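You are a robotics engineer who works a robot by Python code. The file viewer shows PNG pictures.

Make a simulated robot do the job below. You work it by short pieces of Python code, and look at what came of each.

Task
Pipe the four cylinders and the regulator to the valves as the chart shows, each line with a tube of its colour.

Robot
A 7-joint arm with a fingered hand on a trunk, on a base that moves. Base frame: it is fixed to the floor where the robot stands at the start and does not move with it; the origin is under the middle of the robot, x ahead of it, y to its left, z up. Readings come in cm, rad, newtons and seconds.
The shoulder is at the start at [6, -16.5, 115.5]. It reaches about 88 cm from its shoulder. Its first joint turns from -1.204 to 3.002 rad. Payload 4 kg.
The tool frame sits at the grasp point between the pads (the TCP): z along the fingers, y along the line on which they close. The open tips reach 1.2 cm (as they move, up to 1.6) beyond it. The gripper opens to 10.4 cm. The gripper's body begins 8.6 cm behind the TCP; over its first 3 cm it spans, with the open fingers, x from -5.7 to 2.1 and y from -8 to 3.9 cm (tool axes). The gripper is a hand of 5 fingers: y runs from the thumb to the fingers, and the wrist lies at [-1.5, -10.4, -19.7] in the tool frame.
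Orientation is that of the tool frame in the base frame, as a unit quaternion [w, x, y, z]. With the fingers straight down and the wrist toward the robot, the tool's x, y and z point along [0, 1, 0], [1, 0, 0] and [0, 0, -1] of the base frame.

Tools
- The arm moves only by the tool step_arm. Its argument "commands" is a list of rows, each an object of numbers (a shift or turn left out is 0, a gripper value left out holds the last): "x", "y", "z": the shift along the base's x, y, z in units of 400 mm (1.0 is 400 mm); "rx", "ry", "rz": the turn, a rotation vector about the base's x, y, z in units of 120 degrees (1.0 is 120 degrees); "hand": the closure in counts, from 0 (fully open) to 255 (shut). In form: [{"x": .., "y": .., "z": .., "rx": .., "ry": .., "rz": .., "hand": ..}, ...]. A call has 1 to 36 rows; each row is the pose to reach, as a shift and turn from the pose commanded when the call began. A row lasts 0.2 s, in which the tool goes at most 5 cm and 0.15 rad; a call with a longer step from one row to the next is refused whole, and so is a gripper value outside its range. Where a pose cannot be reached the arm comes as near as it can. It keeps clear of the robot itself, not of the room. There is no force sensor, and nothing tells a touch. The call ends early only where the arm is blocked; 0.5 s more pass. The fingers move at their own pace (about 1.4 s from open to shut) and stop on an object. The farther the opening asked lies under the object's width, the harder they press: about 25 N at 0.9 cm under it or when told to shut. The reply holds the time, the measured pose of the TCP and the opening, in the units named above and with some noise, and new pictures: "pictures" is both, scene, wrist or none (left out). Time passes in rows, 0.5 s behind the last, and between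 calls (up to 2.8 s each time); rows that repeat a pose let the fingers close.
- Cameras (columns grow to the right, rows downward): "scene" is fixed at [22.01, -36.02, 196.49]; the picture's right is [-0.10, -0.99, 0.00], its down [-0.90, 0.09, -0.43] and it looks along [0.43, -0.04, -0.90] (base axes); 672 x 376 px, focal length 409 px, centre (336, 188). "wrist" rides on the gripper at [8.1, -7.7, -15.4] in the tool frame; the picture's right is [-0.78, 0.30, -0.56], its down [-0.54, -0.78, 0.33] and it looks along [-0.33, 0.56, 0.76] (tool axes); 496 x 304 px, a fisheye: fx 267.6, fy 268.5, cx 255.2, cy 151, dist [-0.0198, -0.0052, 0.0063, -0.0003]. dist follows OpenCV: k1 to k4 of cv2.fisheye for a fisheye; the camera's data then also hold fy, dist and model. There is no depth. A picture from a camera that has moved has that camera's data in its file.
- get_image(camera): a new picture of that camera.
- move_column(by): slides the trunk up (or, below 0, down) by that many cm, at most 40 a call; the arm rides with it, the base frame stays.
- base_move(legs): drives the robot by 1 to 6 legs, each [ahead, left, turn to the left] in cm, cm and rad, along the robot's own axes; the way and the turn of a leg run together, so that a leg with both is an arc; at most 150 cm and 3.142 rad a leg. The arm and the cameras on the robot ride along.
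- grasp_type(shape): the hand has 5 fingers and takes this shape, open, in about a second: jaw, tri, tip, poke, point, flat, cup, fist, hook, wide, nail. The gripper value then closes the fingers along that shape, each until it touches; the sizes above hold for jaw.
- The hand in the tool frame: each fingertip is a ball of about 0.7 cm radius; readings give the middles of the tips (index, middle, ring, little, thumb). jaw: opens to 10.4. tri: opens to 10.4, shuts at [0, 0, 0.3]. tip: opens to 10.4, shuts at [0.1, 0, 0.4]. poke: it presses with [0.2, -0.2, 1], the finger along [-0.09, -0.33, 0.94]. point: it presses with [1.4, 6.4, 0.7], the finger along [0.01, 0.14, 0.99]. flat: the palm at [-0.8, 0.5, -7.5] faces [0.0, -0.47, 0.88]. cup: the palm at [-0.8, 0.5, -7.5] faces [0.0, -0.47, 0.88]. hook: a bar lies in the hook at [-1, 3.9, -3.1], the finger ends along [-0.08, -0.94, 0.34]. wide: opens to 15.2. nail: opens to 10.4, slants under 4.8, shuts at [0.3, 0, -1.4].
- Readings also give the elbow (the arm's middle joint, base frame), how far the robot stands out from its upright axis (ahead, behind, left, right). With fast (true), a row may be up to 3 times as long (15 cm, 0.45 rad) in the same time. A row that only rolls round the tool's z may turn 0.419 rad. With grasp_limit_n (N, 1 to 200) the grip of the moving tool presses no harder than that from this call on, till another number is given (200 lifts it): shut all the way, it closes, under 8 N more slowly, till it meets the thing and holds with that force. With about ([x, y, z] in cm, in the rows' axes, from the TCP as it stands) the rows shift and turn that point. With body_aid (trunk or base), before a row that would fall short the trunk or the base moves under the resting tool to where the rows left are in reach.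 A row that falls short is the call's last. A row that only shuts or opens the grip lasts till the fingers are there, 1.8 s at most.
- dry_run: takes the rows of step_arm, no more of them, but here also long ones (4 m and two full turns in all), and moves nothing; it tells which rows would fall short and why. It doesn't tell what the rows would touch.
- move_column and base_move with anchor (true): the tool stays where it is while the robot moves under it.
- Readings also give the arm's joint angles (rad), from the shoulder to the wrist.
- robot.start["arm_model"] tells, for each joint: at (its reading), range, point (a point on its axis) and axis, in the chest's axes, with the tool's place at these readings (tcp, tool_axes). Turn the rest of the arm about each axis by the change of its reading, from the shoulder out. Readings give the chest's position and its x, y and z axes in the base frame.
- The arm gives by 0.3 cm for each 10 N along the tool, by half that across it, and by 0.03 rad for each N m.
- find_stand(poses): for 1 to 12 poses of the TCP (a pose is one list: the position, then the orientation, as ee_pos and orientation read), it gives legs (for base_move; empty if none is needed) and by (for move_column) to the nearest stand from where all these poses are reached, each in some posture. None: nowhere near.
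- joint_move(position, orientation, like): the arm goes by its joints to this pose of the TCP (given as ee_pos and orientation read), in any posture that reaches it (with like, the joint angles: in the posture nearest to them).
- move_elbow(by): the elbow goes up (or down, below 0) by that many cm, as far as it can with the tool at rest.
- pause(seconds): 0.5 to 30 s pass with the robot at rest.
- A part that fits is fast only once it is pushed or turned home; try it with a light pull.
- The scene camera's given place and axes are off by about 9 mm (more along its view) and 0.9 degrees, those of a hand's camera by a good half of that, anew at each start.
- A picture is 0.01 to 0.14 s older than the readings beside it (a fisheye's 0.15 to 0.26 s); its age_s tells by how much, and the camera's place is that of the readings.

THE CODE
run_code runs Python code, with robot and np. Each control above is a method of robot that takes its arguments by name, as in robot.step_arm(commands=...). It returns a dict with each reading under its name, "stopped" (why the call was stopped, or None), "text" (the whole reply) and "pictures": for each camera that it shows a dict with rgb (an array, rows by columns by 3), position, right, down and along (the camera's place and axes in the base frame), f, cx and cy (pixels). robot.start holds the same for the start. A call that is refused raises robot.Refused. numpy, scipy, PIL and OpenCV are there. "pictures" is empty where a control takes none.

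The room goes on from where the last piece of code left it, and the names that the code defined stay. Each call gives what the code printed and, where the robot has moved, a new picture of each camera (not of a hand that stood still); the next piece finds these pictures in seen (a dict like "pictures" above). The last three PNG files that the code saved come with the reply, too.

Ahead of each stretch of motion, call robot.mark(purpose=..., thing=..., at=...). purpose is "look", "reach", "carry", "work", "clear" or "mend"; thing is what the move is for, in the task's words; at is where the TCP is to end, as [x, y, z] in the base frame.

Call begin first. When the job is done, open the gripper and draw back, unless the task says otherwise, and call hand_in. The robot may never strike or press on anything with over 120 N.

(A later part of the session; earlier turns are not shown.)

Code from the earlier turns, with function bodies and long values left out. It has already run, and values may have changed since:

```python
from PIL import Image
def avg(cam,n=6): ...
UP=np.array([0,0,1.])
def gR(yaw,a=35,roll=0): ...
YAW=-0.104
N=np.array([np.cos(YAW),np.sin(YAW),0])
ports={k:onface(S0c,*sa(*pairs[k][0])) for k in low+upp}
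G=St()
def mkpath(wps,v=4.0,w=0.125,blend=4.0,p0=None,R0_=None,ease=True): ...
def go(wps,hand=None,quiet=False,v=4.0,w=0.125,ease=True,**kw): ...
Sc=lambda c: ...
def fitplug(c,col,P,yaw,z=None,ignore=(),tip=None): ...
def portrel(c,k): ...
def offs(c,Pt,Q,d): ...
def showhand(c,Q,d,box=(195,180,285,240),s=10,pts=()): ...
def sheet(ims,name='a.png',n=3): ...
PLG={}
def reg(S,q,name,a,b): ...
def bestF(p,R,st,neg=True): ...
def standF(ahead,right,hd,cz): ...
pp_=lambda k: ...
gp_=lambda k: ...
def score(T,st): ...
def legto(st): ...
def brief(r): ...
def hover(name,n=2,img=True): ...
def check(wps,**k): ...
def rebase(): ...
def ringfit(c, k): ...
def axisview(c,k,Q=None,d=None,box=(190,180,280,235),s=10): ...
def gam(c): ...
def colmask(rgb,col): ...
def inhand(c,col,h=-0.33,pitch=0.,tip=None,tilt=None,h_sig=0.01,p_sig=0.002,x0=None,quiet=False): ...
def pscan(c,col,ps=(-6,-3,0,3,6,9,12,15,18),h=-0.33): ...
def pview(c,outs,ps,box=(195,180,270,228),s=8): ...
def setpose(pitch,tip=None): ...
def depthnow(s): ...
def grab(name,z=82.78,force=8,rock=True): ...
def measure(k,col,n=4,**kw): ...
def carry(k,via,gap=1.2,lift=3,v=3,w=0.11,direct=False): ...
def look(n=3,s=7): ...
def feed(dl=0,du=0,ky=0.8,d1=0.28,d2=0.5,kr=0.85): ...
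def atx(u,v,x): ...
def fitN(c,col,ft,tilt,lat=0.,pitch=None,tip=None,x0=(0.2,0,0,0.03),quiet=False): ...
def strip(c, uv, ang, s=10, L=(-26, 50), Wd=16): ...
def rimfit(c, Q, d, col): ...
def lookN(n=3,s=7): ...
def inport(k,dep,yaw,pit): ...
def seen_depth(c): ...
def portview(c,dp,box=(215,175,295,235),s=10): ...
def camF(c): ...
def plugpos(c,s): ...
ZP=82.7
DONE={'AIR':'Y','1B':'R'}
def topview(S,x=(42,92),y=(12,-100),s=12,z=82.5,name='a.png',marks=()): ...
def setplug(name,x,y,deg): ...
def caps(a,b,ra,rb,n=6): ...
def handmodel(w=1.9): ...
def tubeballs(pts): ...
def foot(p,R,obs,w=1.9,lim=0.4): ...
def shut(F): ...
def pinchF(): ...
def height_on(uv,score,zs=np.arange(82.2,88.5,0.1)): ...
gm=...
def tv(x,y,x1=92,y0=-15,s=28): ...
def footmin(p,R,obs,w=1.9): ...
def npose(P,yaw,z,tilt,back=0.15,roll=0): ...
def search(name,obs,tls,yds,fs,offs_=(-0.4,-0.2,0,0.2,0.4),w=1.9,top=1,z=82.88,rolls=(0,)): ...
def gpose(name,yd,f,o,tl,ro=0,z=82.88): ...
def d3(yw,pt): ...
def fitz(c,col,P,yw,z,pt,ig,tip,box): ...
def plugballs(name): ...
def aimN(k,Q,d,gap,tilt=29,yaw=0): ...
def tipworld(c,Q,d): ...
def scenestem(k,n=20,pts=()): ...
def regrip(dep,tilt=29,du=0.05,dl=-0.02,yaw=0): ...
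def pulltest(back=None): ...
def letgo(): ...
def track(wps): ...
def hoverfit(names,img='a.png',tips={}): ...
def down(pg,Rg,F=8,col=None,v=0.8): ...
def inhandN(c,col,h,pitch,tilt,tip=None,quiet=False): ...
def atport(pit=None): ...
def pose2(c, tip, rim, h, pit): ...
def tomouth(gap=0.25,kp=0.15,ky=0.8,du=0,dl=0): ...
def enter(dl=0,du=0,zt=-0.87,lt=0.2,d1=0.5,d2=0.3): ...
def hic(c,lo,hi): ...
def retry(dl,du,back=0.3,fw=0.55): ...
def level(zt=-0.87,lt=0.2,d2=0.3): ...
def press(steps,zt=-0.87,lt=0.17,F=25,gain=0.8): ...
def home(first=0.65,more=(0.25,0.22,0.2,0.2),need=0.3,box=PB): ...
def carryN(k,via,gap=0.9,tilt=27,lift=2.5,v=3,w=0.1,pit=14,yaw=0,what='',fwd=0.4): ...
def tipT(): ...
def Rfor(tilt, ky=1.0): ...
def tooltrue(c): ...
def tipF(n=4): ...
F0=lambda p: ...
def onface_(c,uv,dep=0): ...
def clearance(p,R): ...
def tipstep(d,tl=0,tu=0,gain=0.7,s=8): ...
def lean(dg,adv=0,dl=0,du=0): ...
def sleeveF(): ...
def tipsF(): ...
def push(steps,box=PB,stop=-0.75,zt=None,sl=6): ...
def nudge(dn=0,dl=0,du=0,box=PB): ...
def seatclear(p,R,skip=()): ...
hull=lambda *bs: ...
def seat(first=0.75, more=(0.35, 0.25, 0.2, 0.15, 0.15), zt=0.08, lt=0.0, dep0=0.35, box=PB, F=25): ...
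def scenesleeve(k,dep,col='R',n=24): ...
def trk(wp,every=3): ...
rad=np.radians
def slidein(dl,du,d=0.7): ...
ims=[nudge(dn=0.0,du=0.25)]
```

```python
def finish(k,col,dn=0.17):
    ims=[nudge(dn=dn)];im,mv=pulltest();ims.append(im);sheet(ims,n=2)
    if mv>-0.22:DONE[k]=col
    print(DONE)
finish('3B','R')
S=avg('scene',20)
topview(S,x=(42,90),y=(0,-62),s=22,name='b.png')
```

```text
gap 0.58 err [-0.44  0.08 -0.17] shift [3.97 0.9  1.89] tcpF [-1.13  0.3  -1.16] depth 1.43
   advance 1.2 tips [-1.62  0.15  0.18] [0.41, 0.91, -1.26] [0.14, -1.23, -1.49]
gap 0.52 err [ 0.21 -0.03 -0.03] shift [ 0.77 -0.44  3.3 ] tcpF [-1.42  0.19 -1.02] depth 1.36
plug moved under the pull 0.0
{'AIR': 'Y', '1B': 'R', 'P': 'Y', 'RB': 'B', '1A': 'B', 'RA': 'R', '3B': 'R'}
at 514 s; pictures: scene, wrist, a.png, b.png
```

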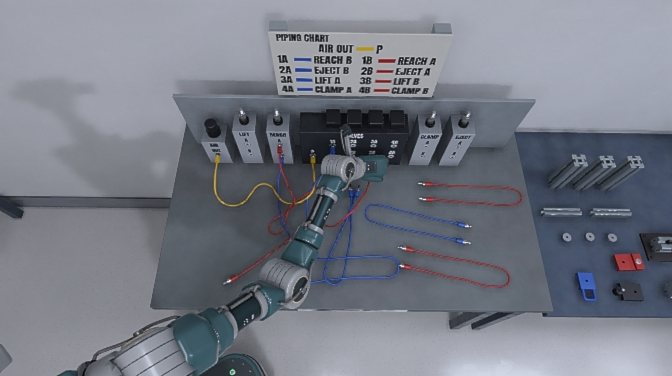

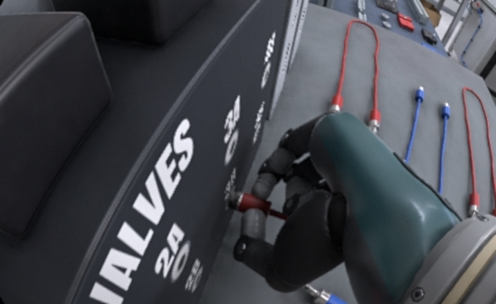

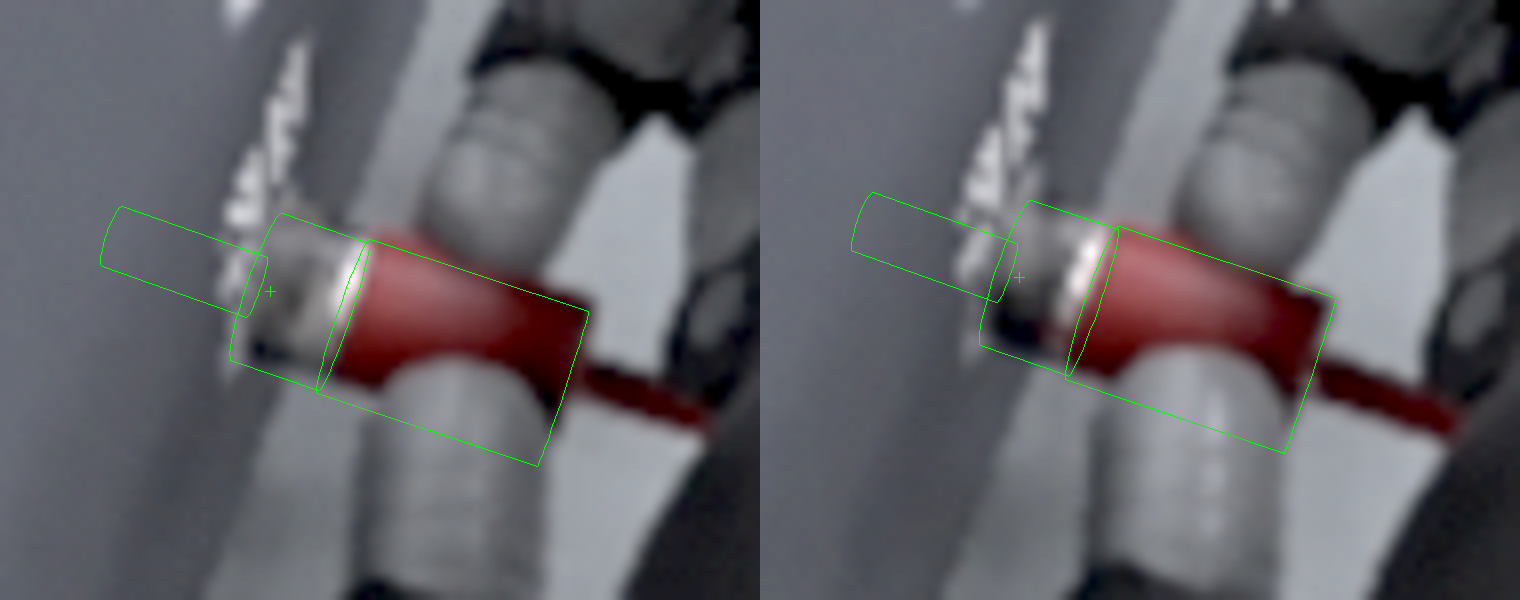

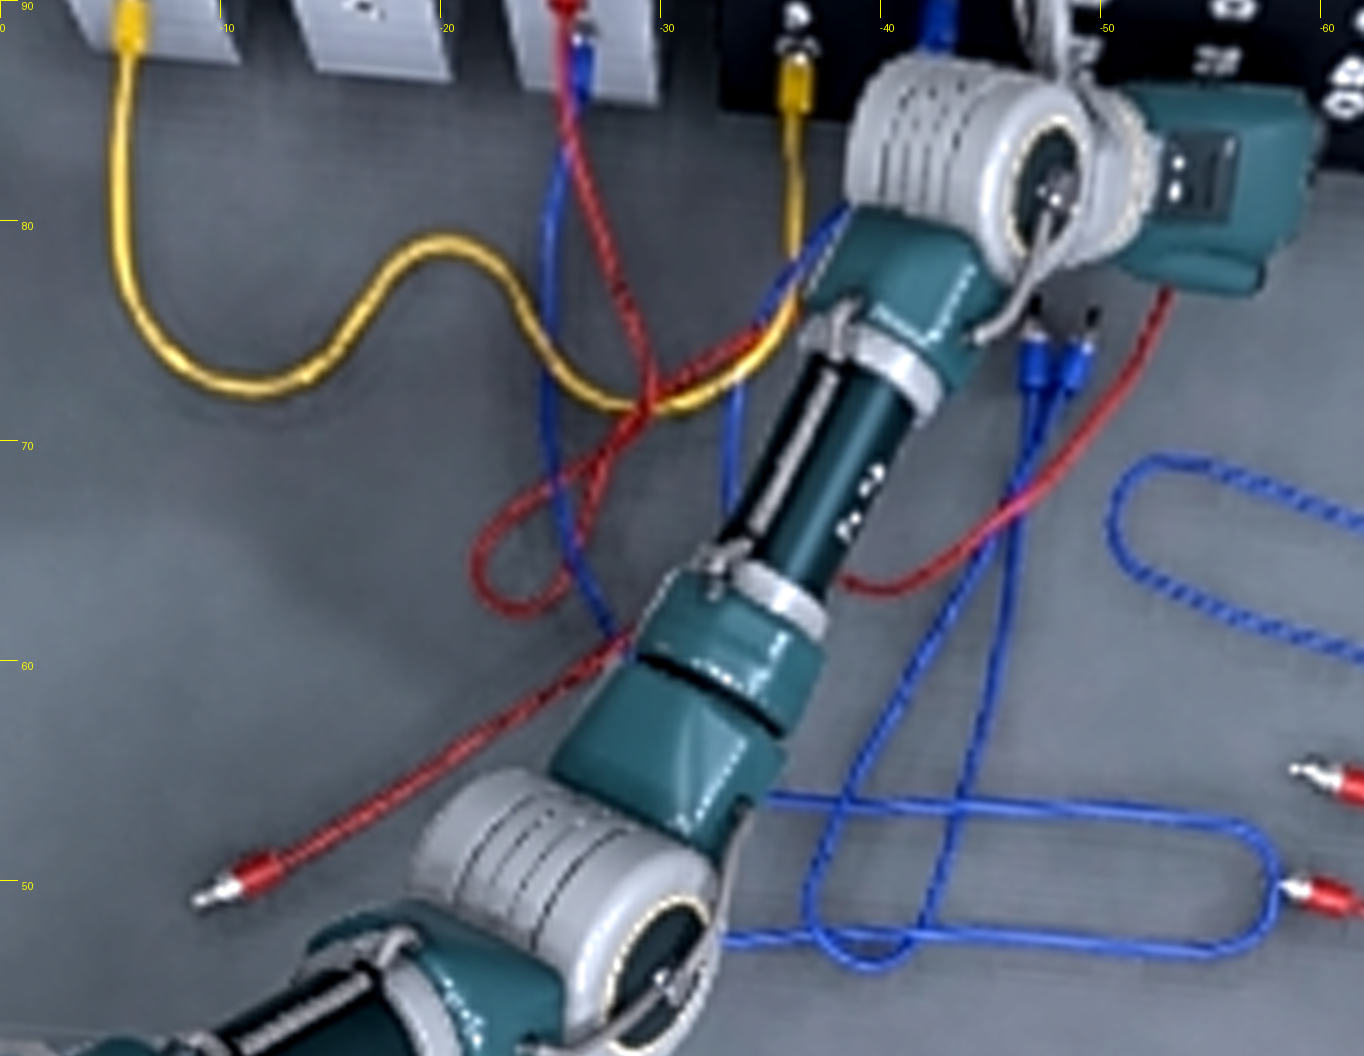

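```python
sc_=Sc(S);P,yw=fitplug(sc_,'R',np.array([50.4,-11.7,ZP]),rad(116),ZP);print(P,np.degrees(yw));setplug('R1b',P[0],P[1],116)
pg,Rg=gpose('R1b',112,-0.35,0,32)
p0=np.array(G.r['ee_pos'])
wp=[(p0+[0,0,2.4]-1.4*N,G.R,1.5),(np.array([73,-48,93.]),gR(rad(15),32)),(np.array([56,-19,91.]),gR(rad(95),32)),(pg+[0,0,4.],Rg),(pg+[0,0,1.5],Rg,1.8)]
check(wp)
wp2=wp+[(pg,Rg),(pg+[0.5,0,4],Rg),(np.array([60,-10,92.]),gR(rad(55),32)),(np.array([74,-15,91.]),gR(rad(0),32)),(ports['LB']-4*N-1.0*UP,gR(YAW,31))]
trk(wp2)
print(min(seatclear(*a,skip=('3B',)) for a in mkpath(wp2)))
```

```text
[ 50.31 -11.88  82.7 ] 114.31016358295041
22 rows, clearance 1.3 every row is in reach
0 [ 0.2   0.8   0.78  0.94 -0.12 -1.01  1.47] [ 42.8 -26.6 101.8] 0.0
3 [-0.04  0.7   0.95  1.34  0.08 -1.15  1.26] [ 36.7 -27.3  98.8] 0.0
6 [-0.29  0.55  1.11  1.7   0.45 -1.19  0.94] [ 28.4 -27.5  96.7] 0.0
9 [-0.46  0.45  1.14  1.88  0.79 -1.17  0.65] [ 22.4 -27.3  96.6] 0.0
12 [-0.58  0.39  1.12  1.99  1.09 -1.19  0.36] [ 18.3 -27.3  97.4] 0.0
15 [-0.65  0.36  1.06  2.09  1.3  -1.25  0.1 ] [ 16.  -27.4  98.3] 0.0
18 [-0.69  0.29  0.88  2.15  1.36 -1.27 -0.16] [ 13.5 -25.8  98.1] 0.0
21 [-0.69  0.25  0.78  2.1   1.34 -1.24 -0.28] [ 13.  -24.7  97.6] 0.0
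24 [-0.65  0.2   0.82  2.26  1.14 -1.2   0.08] [ 12.7 -22.8  96.5] 0.0
27 [-0.53  0.08  0.78  2.4   0.73 -1.22  0.48] [ 13.7 -18.   93.8] 0.0
30 [-0.32 -0.03  0.67  2.47  0.23 -1.37  0.78] [ 17.7 -11.3  90.8] 0.0
33 [-0.08 -0.11  0.59  2.35 -0.23 -1.41  0.99] [23.7 -5.2 89.7] 0.0
36 [ 0.16 -0.14  0.57  2.13 -0.64 -1.44  1.24] [30.4 -0.3 90.5] 0.0
39 [ 0.39 -0.07  0.6   1.74 -0.87 -1.41  1.52] [38.1  0.7 92.8] 0.0
41 [ 0.48  0.    0.62  1.51 -0.9  -1.36  1.64] [41.6 -0.1 94.3] 0.0
(5.0, 'RA')
at 514 s; pictures: scene, wrist
```

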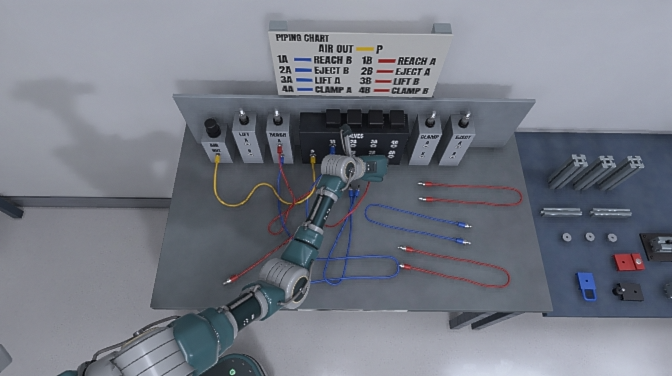

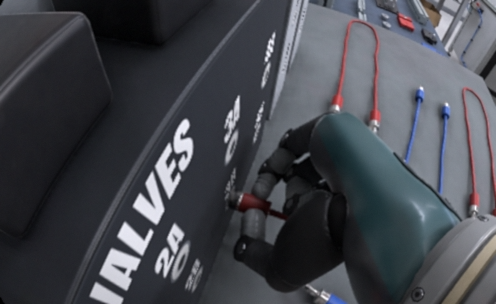

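```python
letgo()
robot.mark(purpose='reach',thing='free plug of the red tube from 3B',at=pg.tolist())
if go(wp):hoverfit(['R1b'])
```

```text
t 520.6 pos [49.93, -11.66, 83.2] gap 2.36 stopped None q [-0.716, 0.251, 0.775, 2.11, 1.347, -1.215, -0.286] elbow [12.82, -25.48, 98.11] chestz 123.62
  err [-0.38 -0.07  0.15] 0.004
R1b moved by [ 0.06 -0.1 ] -0.3 -> [ 50.37 -11.98] 116
at 521 s; pictures: scene, wrist, a.png
```

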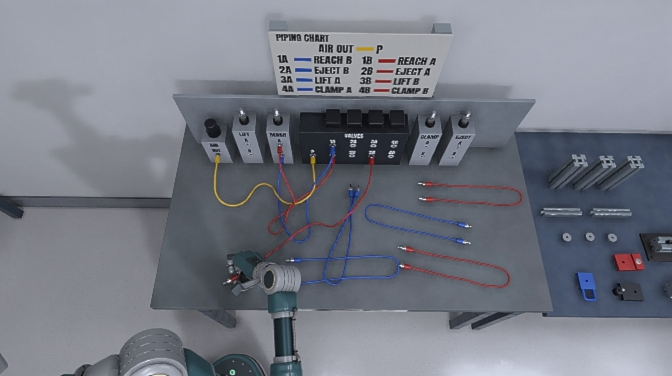

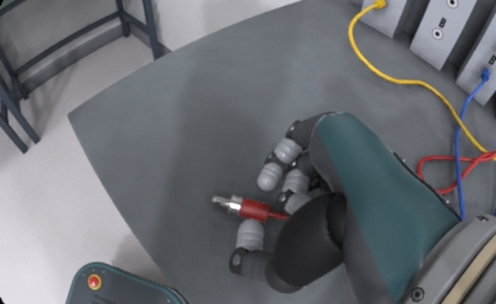

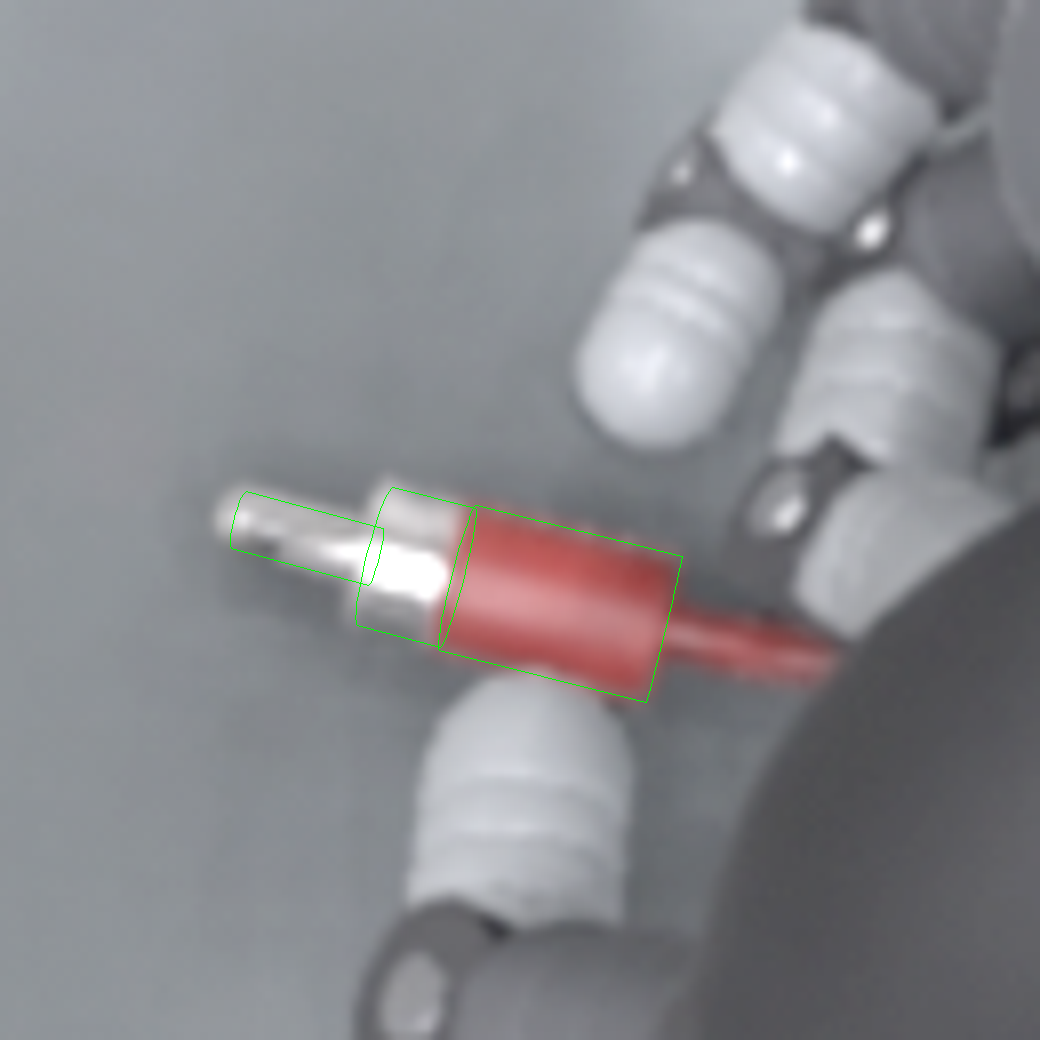

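```python
PLG['R1b']=G.fit['R1b']
pg,Rg=gpose('R1b',113,-0.35,0,32,z=82.82)
down(pg,Rg,15)
```

```text
down: err [-0.05  0.07  0.03] tips [82.88, 82.91] [[0.35, 1.88, -1.38], [-0.94, -0.33, -4.67]]
gap 0.66 [82.85, 82.81] [0.33, 0.85, -1.33] [0.18, -1.32, -1.39]
at 525 s; pictures: scene, wrist, a.png
```

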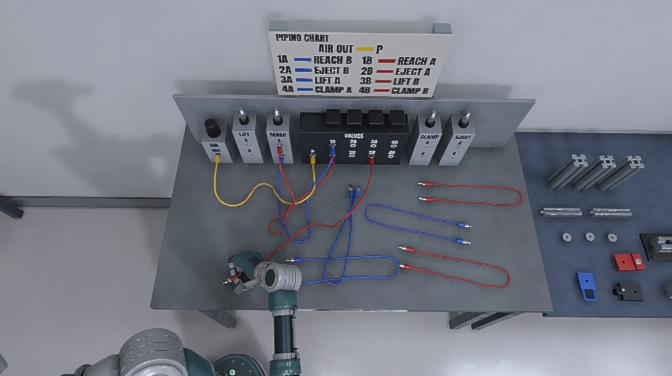

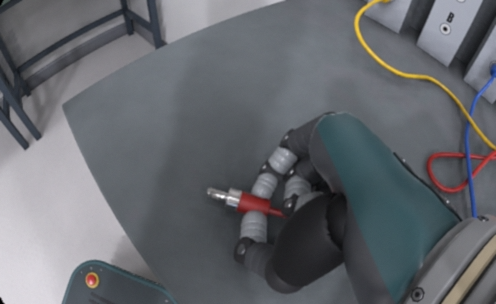

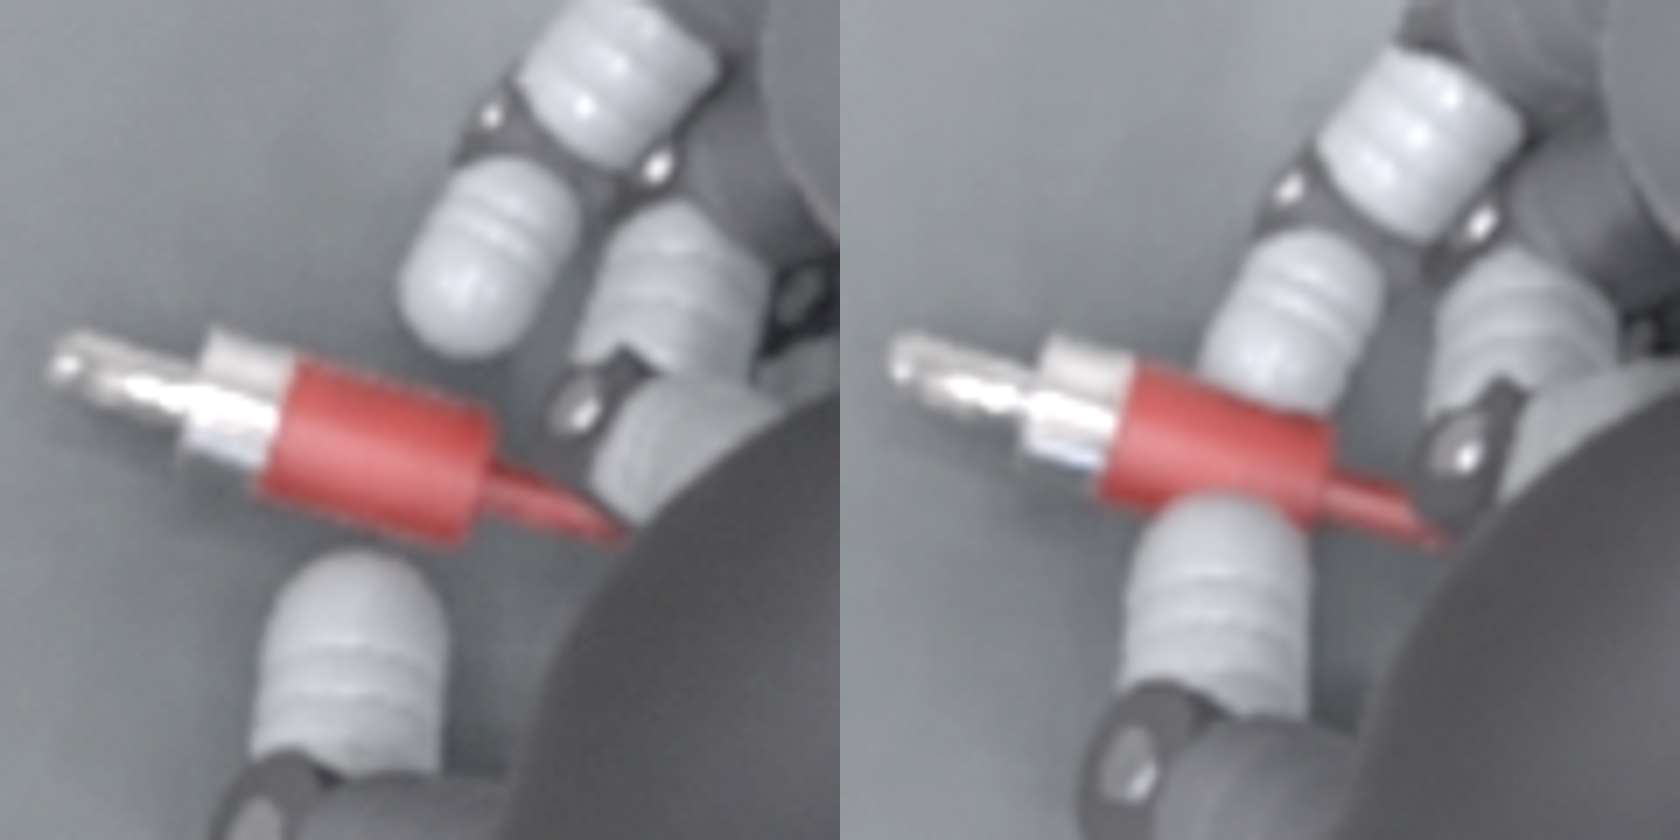

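```python
G.col='R';G.h=1.05
via=[(G.p+[0.8,-0.5,3.5],G.R,1.8),(np.array([63,-15,93.]),gR(rad(68),32)),(np.array([76,-17,91.]),gR(rad(3),32))]
carryN('LB',via,gap=0.9,tilt=31,lift=0,v=3.2,w=0.11,pit=2,what='red',fwd=0.38)
```

```text
26 rows, clearance 1.1 every row is in reach
lowest elbow [ 30.4 -10.4  90.2]
t 531.2 pos [82.93, -17.21, 86.65] gap 0.62 stopped None q [0.363, 0.23, 0.351, 1.52, -0.66, -1.552, 1.82] elbow [41.72, -8.76, 93.32] chestz 123.46
  err [0.1  0.01 0.1 ] 0.004
gap 0.62 [0.33, 0.85, -1.33] [0.18, -1.32, -1.39] elbow [41.86, -8.24, 93.51]
in hand: fwd of pinch 0.36 right -0.12 yaw -1.1 pitch 2 cost 11.3
port LB score 32 px off [-0.66 -0.99]
tip->port: ahead,right,up [ 1.02  0.05 -0.26]  axis yaw(right),pitch deg [-1.07  0.05]
cols from 245 rows from 152 port at [250.4  154.09]
[[ 93  95  98  91  78  78  97  96  96 101 107]
 [ 91  93  89  84 111 107 113  92  90  96 101]
 [ 86  89  89 110  96  53  55  84  86  92  93]
 [ 80  82  82  80  88  89  83 100  71  85  89]
 [ 78  78  83  66  74  87  82  86  81  82  84]
 [ 77  77  79  55  75  84  80  82  83  82  82]
 [ 74  74  77  56  75  81  78  80  81  80  80]]
at 532 s; pictures: scene, wrist, a.png, b.png
```

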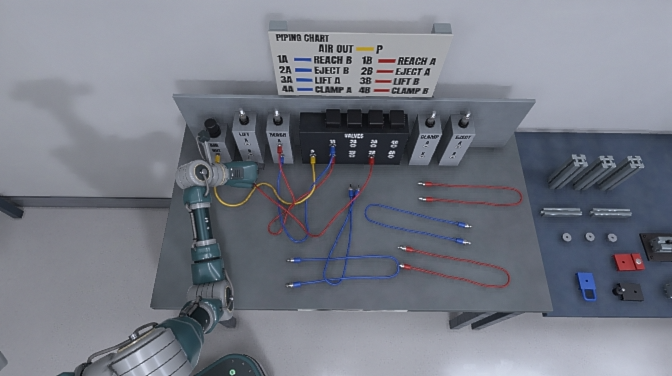

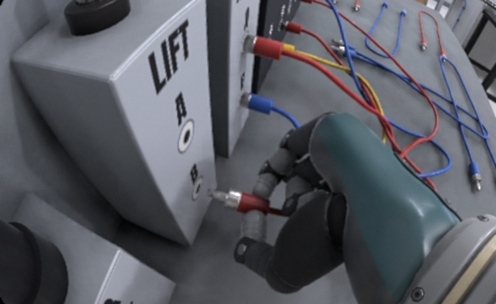

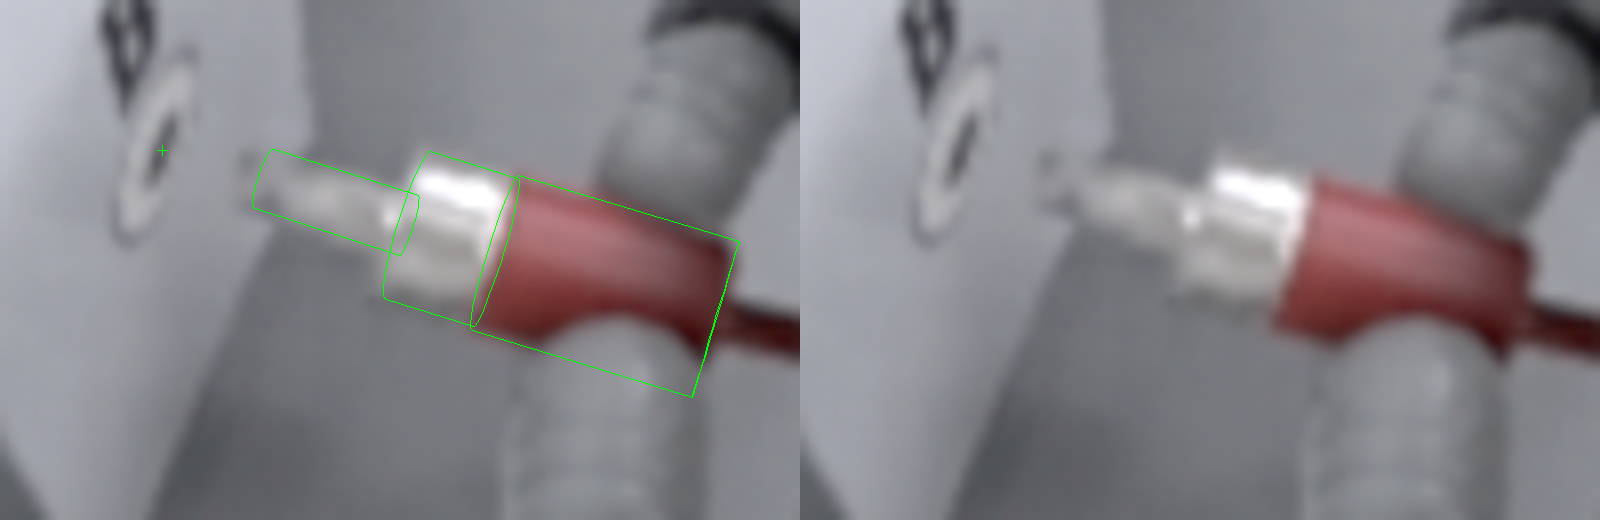

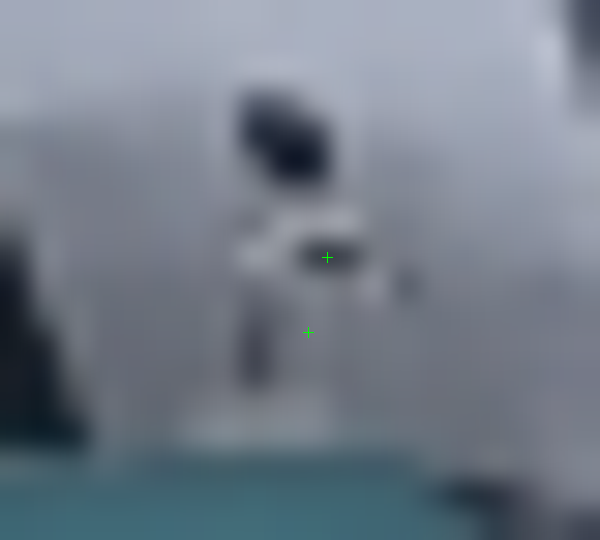

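```python
tomouth(0.32,kp=0.5,ky=0.8)
G.Pt,uv=portrel(G.c,'LB');offs(G.c,G.Pt,G.Q,G.d);print(tipsF())
Image.fromarray(showhand(gm(G.c,220),G.Q,G.d,(178,170,278,235),8,[uv])).save('b.png')
```

```text
tip->port: ahead,right,up [ 1.02  0.05 -0.26]  axis yaw(right),pitch deg [-1.07  0.05]
gap 0.62 err [-0.01 -0.12 -0.  ] shift [-0.01  0.02  0.02] tcpF [-3.16  0.11 -1.32] depth -0.33
cols from 245 rows from 152 port at [250.4  154.09]
[[ 90  91  94  89  76  73  95  94  96  97 100]
 [ 85  88  84  79 106 105 105  89  87  90  93]
 [ 83  84  88 102  80  46  52  81  82  87  88]
 [ 77  79  78  72  47  65  75  93  67  79  82]
 [ 77  80  81  66  48  67  80  81  77  79  79]
 [ 76  78  77  68  56  68  74  74  75  75  77]
 [ 74  75  78  78  81  90  79  71  73  73  76]]
port LB score 25 px off [-1.25  0.54]
tip->port: ahead,right,up [0.46 0.01 0.19]  axis yaw(right),pitch deg [-0.24 -0.17]
[-3.67 -0.05  0.01]
at 533 s; pictures: scene, wrist, a.png, b.png
```

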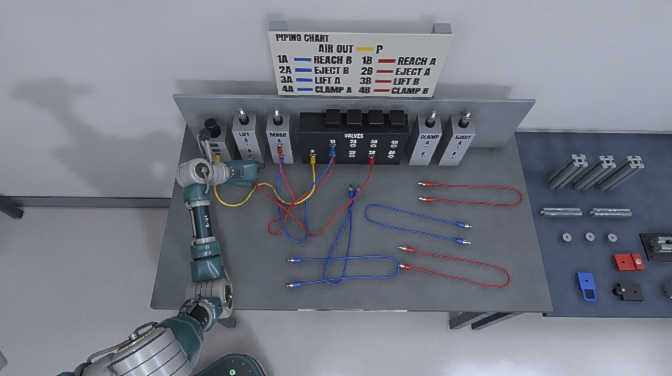

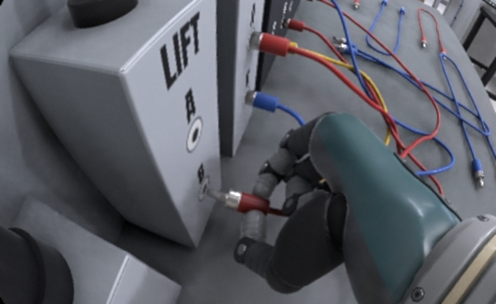

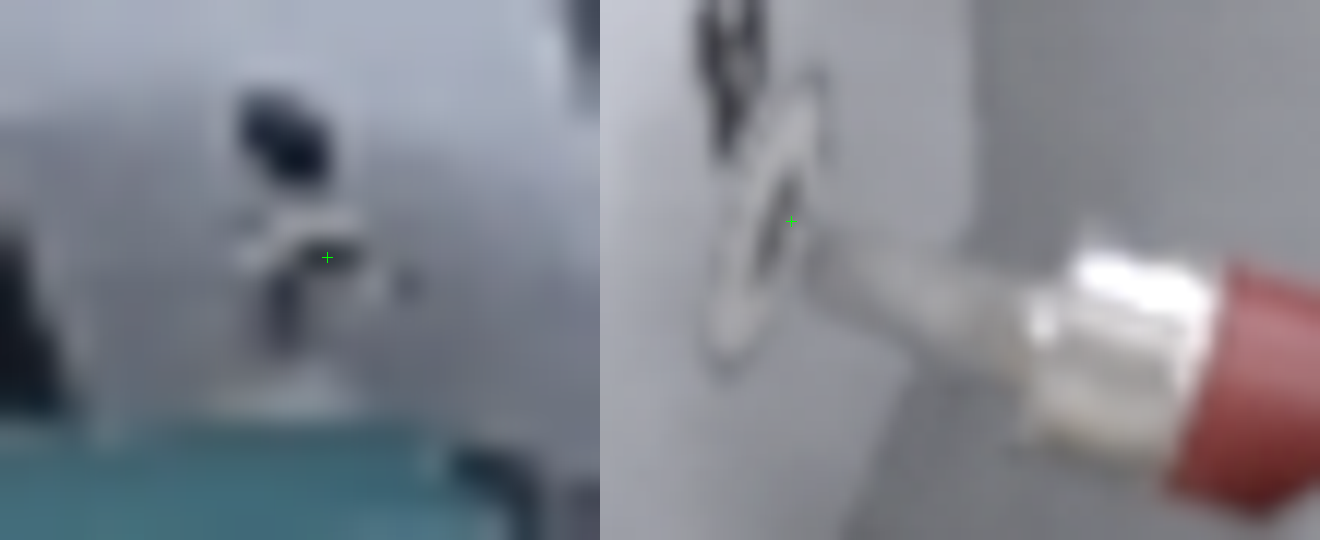

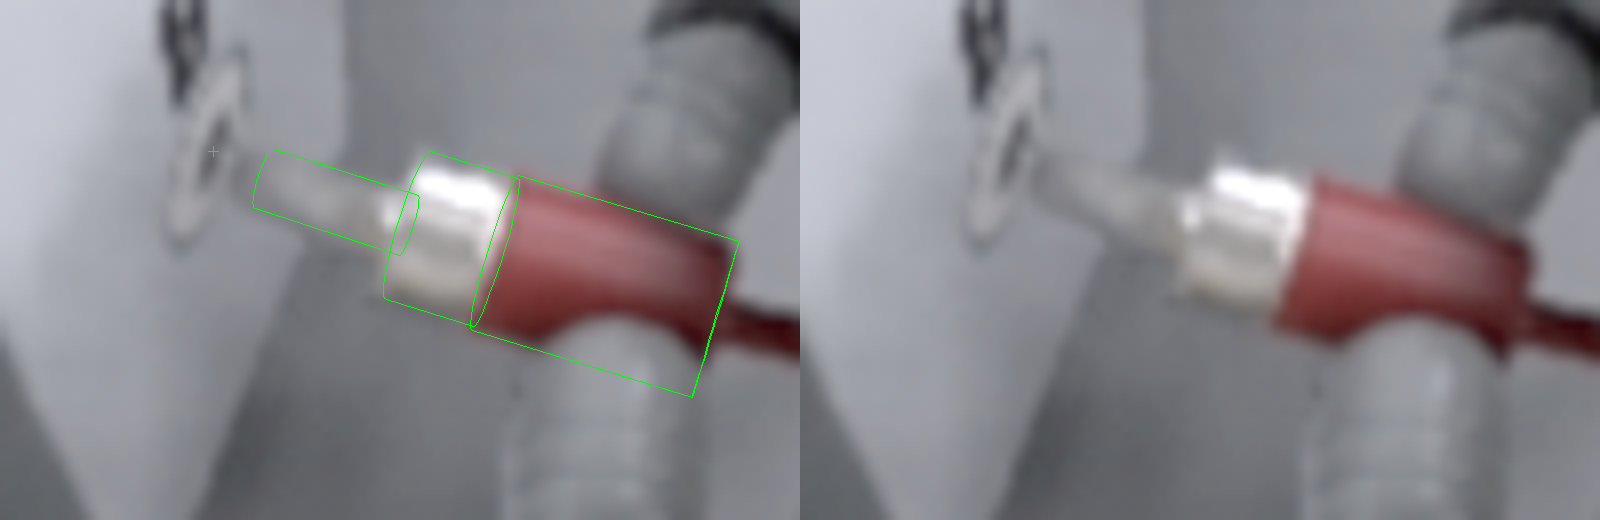

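```python
slidein(0.13,-0.15,0.8)
```

```text
gap 0.65 err [-0.13 -0.07  0.1 ] shift [-0.15 -0.01 -0.55] tcpF [-2.48  0.29 -1.37] depth 0.36
tips [-3.67 -0.05  0.01] -> [-2.98  0.12 -0.04] advance 0.77
at 535 s; pictures: scene, wrist, a.png
```

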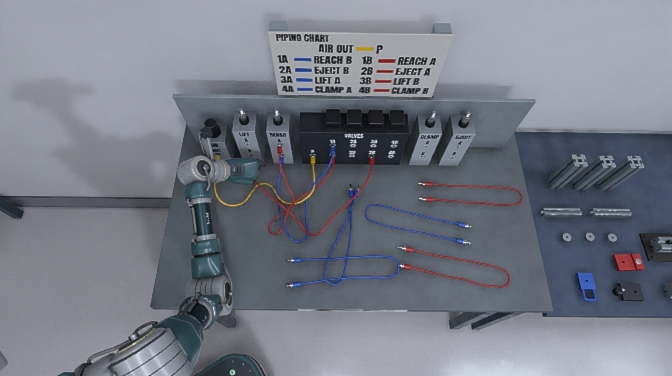

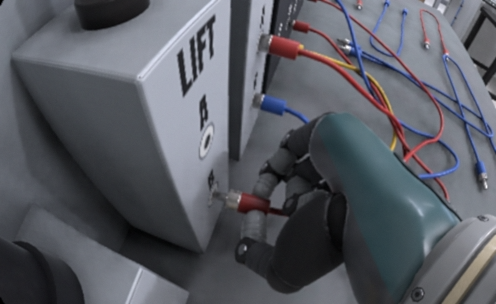

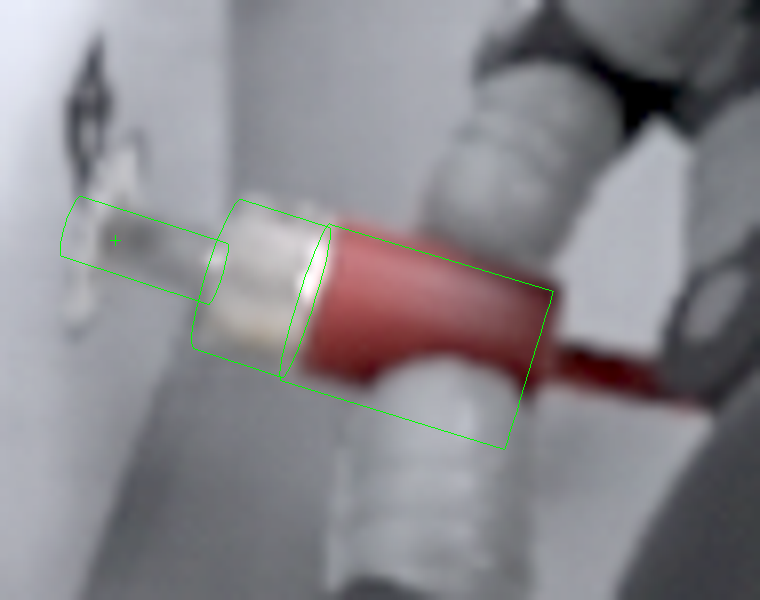

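```python
ims=seat(first=0.85,more=(0.4,0.25,0.15),zt=0.24,lt=0.03,dep0=0.38)
```

```text
gap 0.6 err [-0.44 -0.06  0.  ] shift [ 2.05  0.53 -0.53] tcpF [-1.94  0.27 -1.3 ] depth 0.75
   depth 0.8 tips [-2.44  0.11  0.03]
gap 0.59 err [-0.51 -0.04 -0.04] shift [4.24 0.8  0.04] tcpF [-1.61  0.24 -1.21] depth 0.92
   depth 1.11 tips [-2.11  0.07  0.12]
gap 0.64 err [-0.52 -0.13 -0.05] shift [5.06 1.04 0.67] tcpF [-1.37  0.13 -1.15] depth 1.1
   depth 1.13 tips [-1.87 -0.04  0.18]
gap 0.58 err [-0.52 -0.22 -0.04] shift [5.51 1.33 0.22] tcpF [-1.22  0.08 -1.11] depth 1.23
   depth 1.38 tips [-1.71 -0.09  0.22]
at 540 s; pictures: scene, wrist, a.png
```

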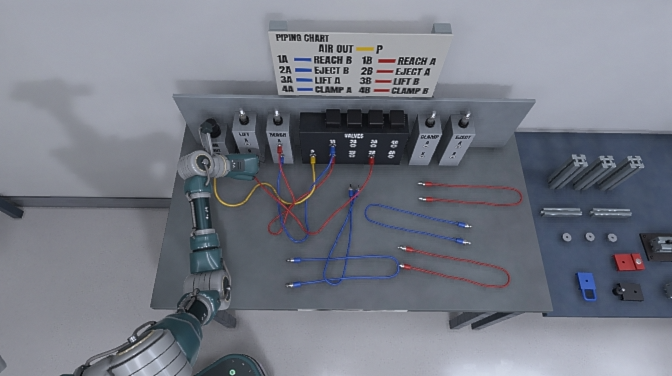

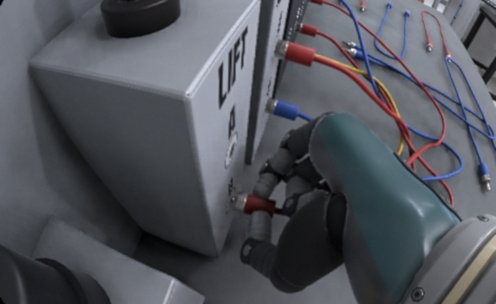

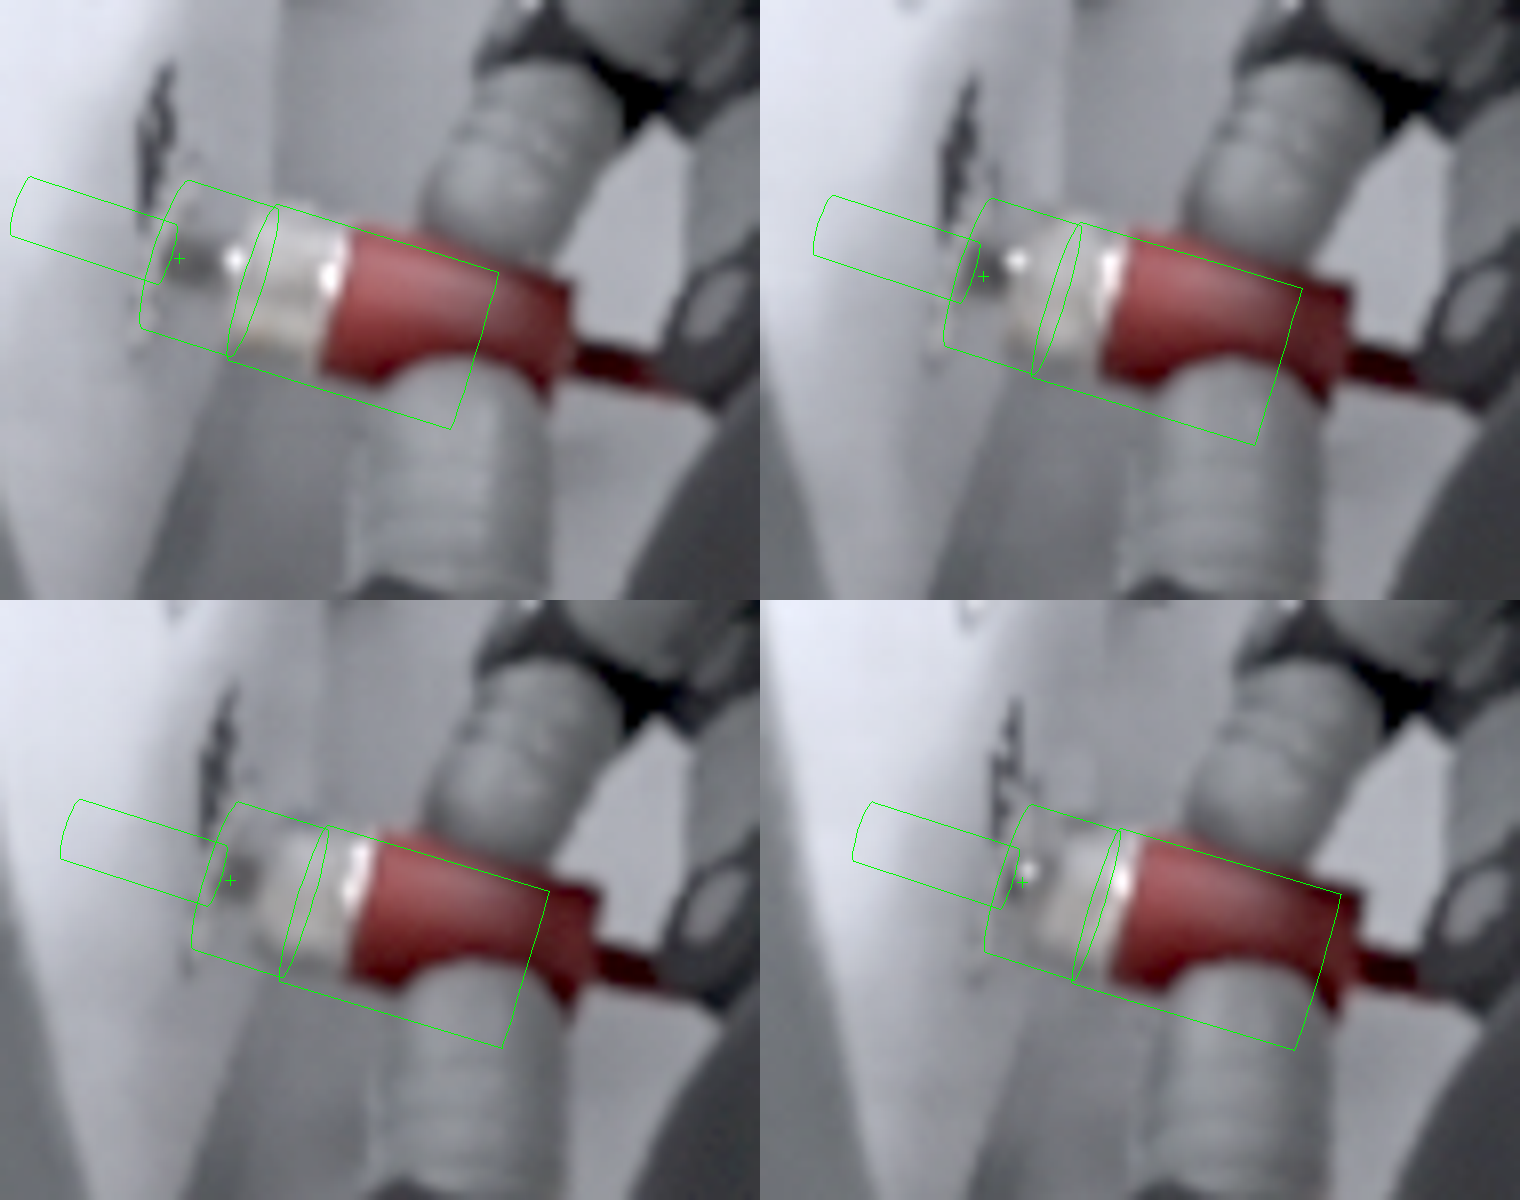

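```python
ims=[nudge(dn=0.2,dl=-0.12,du=0.05)]
sheet(ims,n=2)
```

```text
gap 0.58 err [-0.53  0.02 -0.  ] shift [5.58 1.24 0.  ] tcpF [-1.03  0.2  -1.02] depth 1.41
   advance 1.18 tips [-1.53  0.04  0.31] [0.4, 1.07, -1.28] [-0.1, -1.21, -1.67]
at 541 s; pictures: scene, wrist, a.png
```

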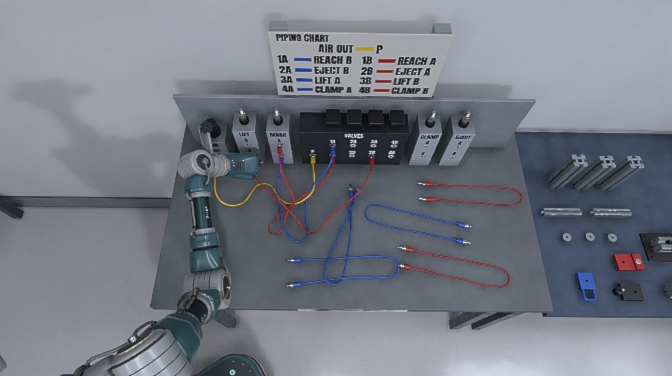

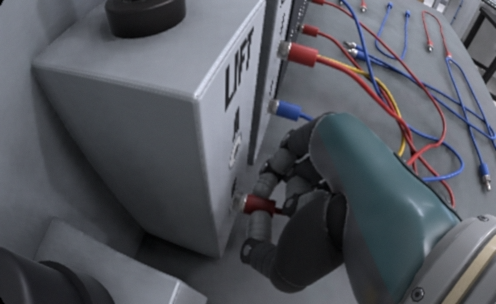

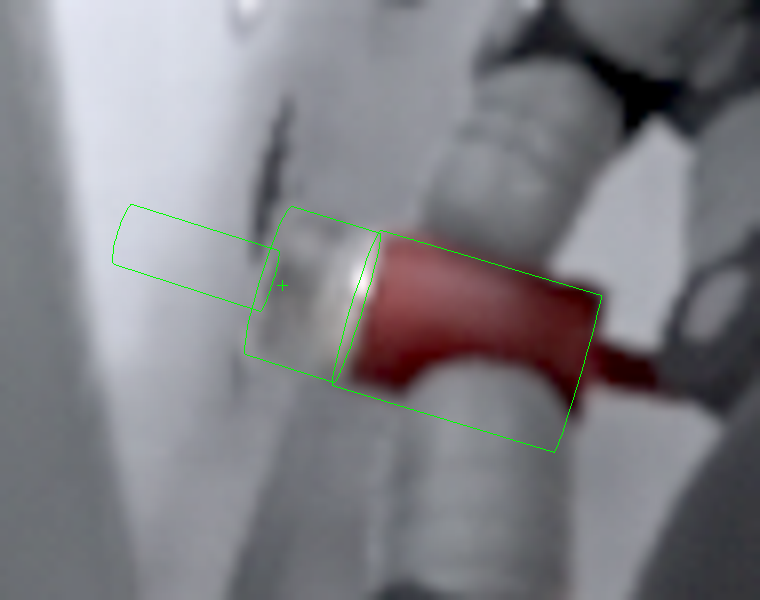

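```python
finish('LB','R',dn=0.1)
S=avg('scene',30)
topview(S,x=(42,88),y=(-20,-66),s=28,name='b.png')
```

```text
gap 0.58 err [-0.62  0.02 -0.  ] shift [5.65 1.29 0.47] tcpF [-1.02  0.2  -1.02] depth 1.41
   advance 1.2 tips [-1.52  0.03  0.31] [0.4, 1.07, -1.28] [-0.1, -1.21, -1.67]
gap 0.5 err [ 0.35 -0.11 -0.12] shift [2.32 0.3  0.64] tcpF [-1.18  0.07 -1.14] depth 1.49
plug moved under the pull 0.01
{'AIR': 'Y', '1B': 'R', 'P': 'Y', 'RB': 'B', '1A': 'B', 'RA': 'R', '3B': 'R', 'LB': 'R'}
at 544 s; pictures: scene, wrist, a.png, b.png
```

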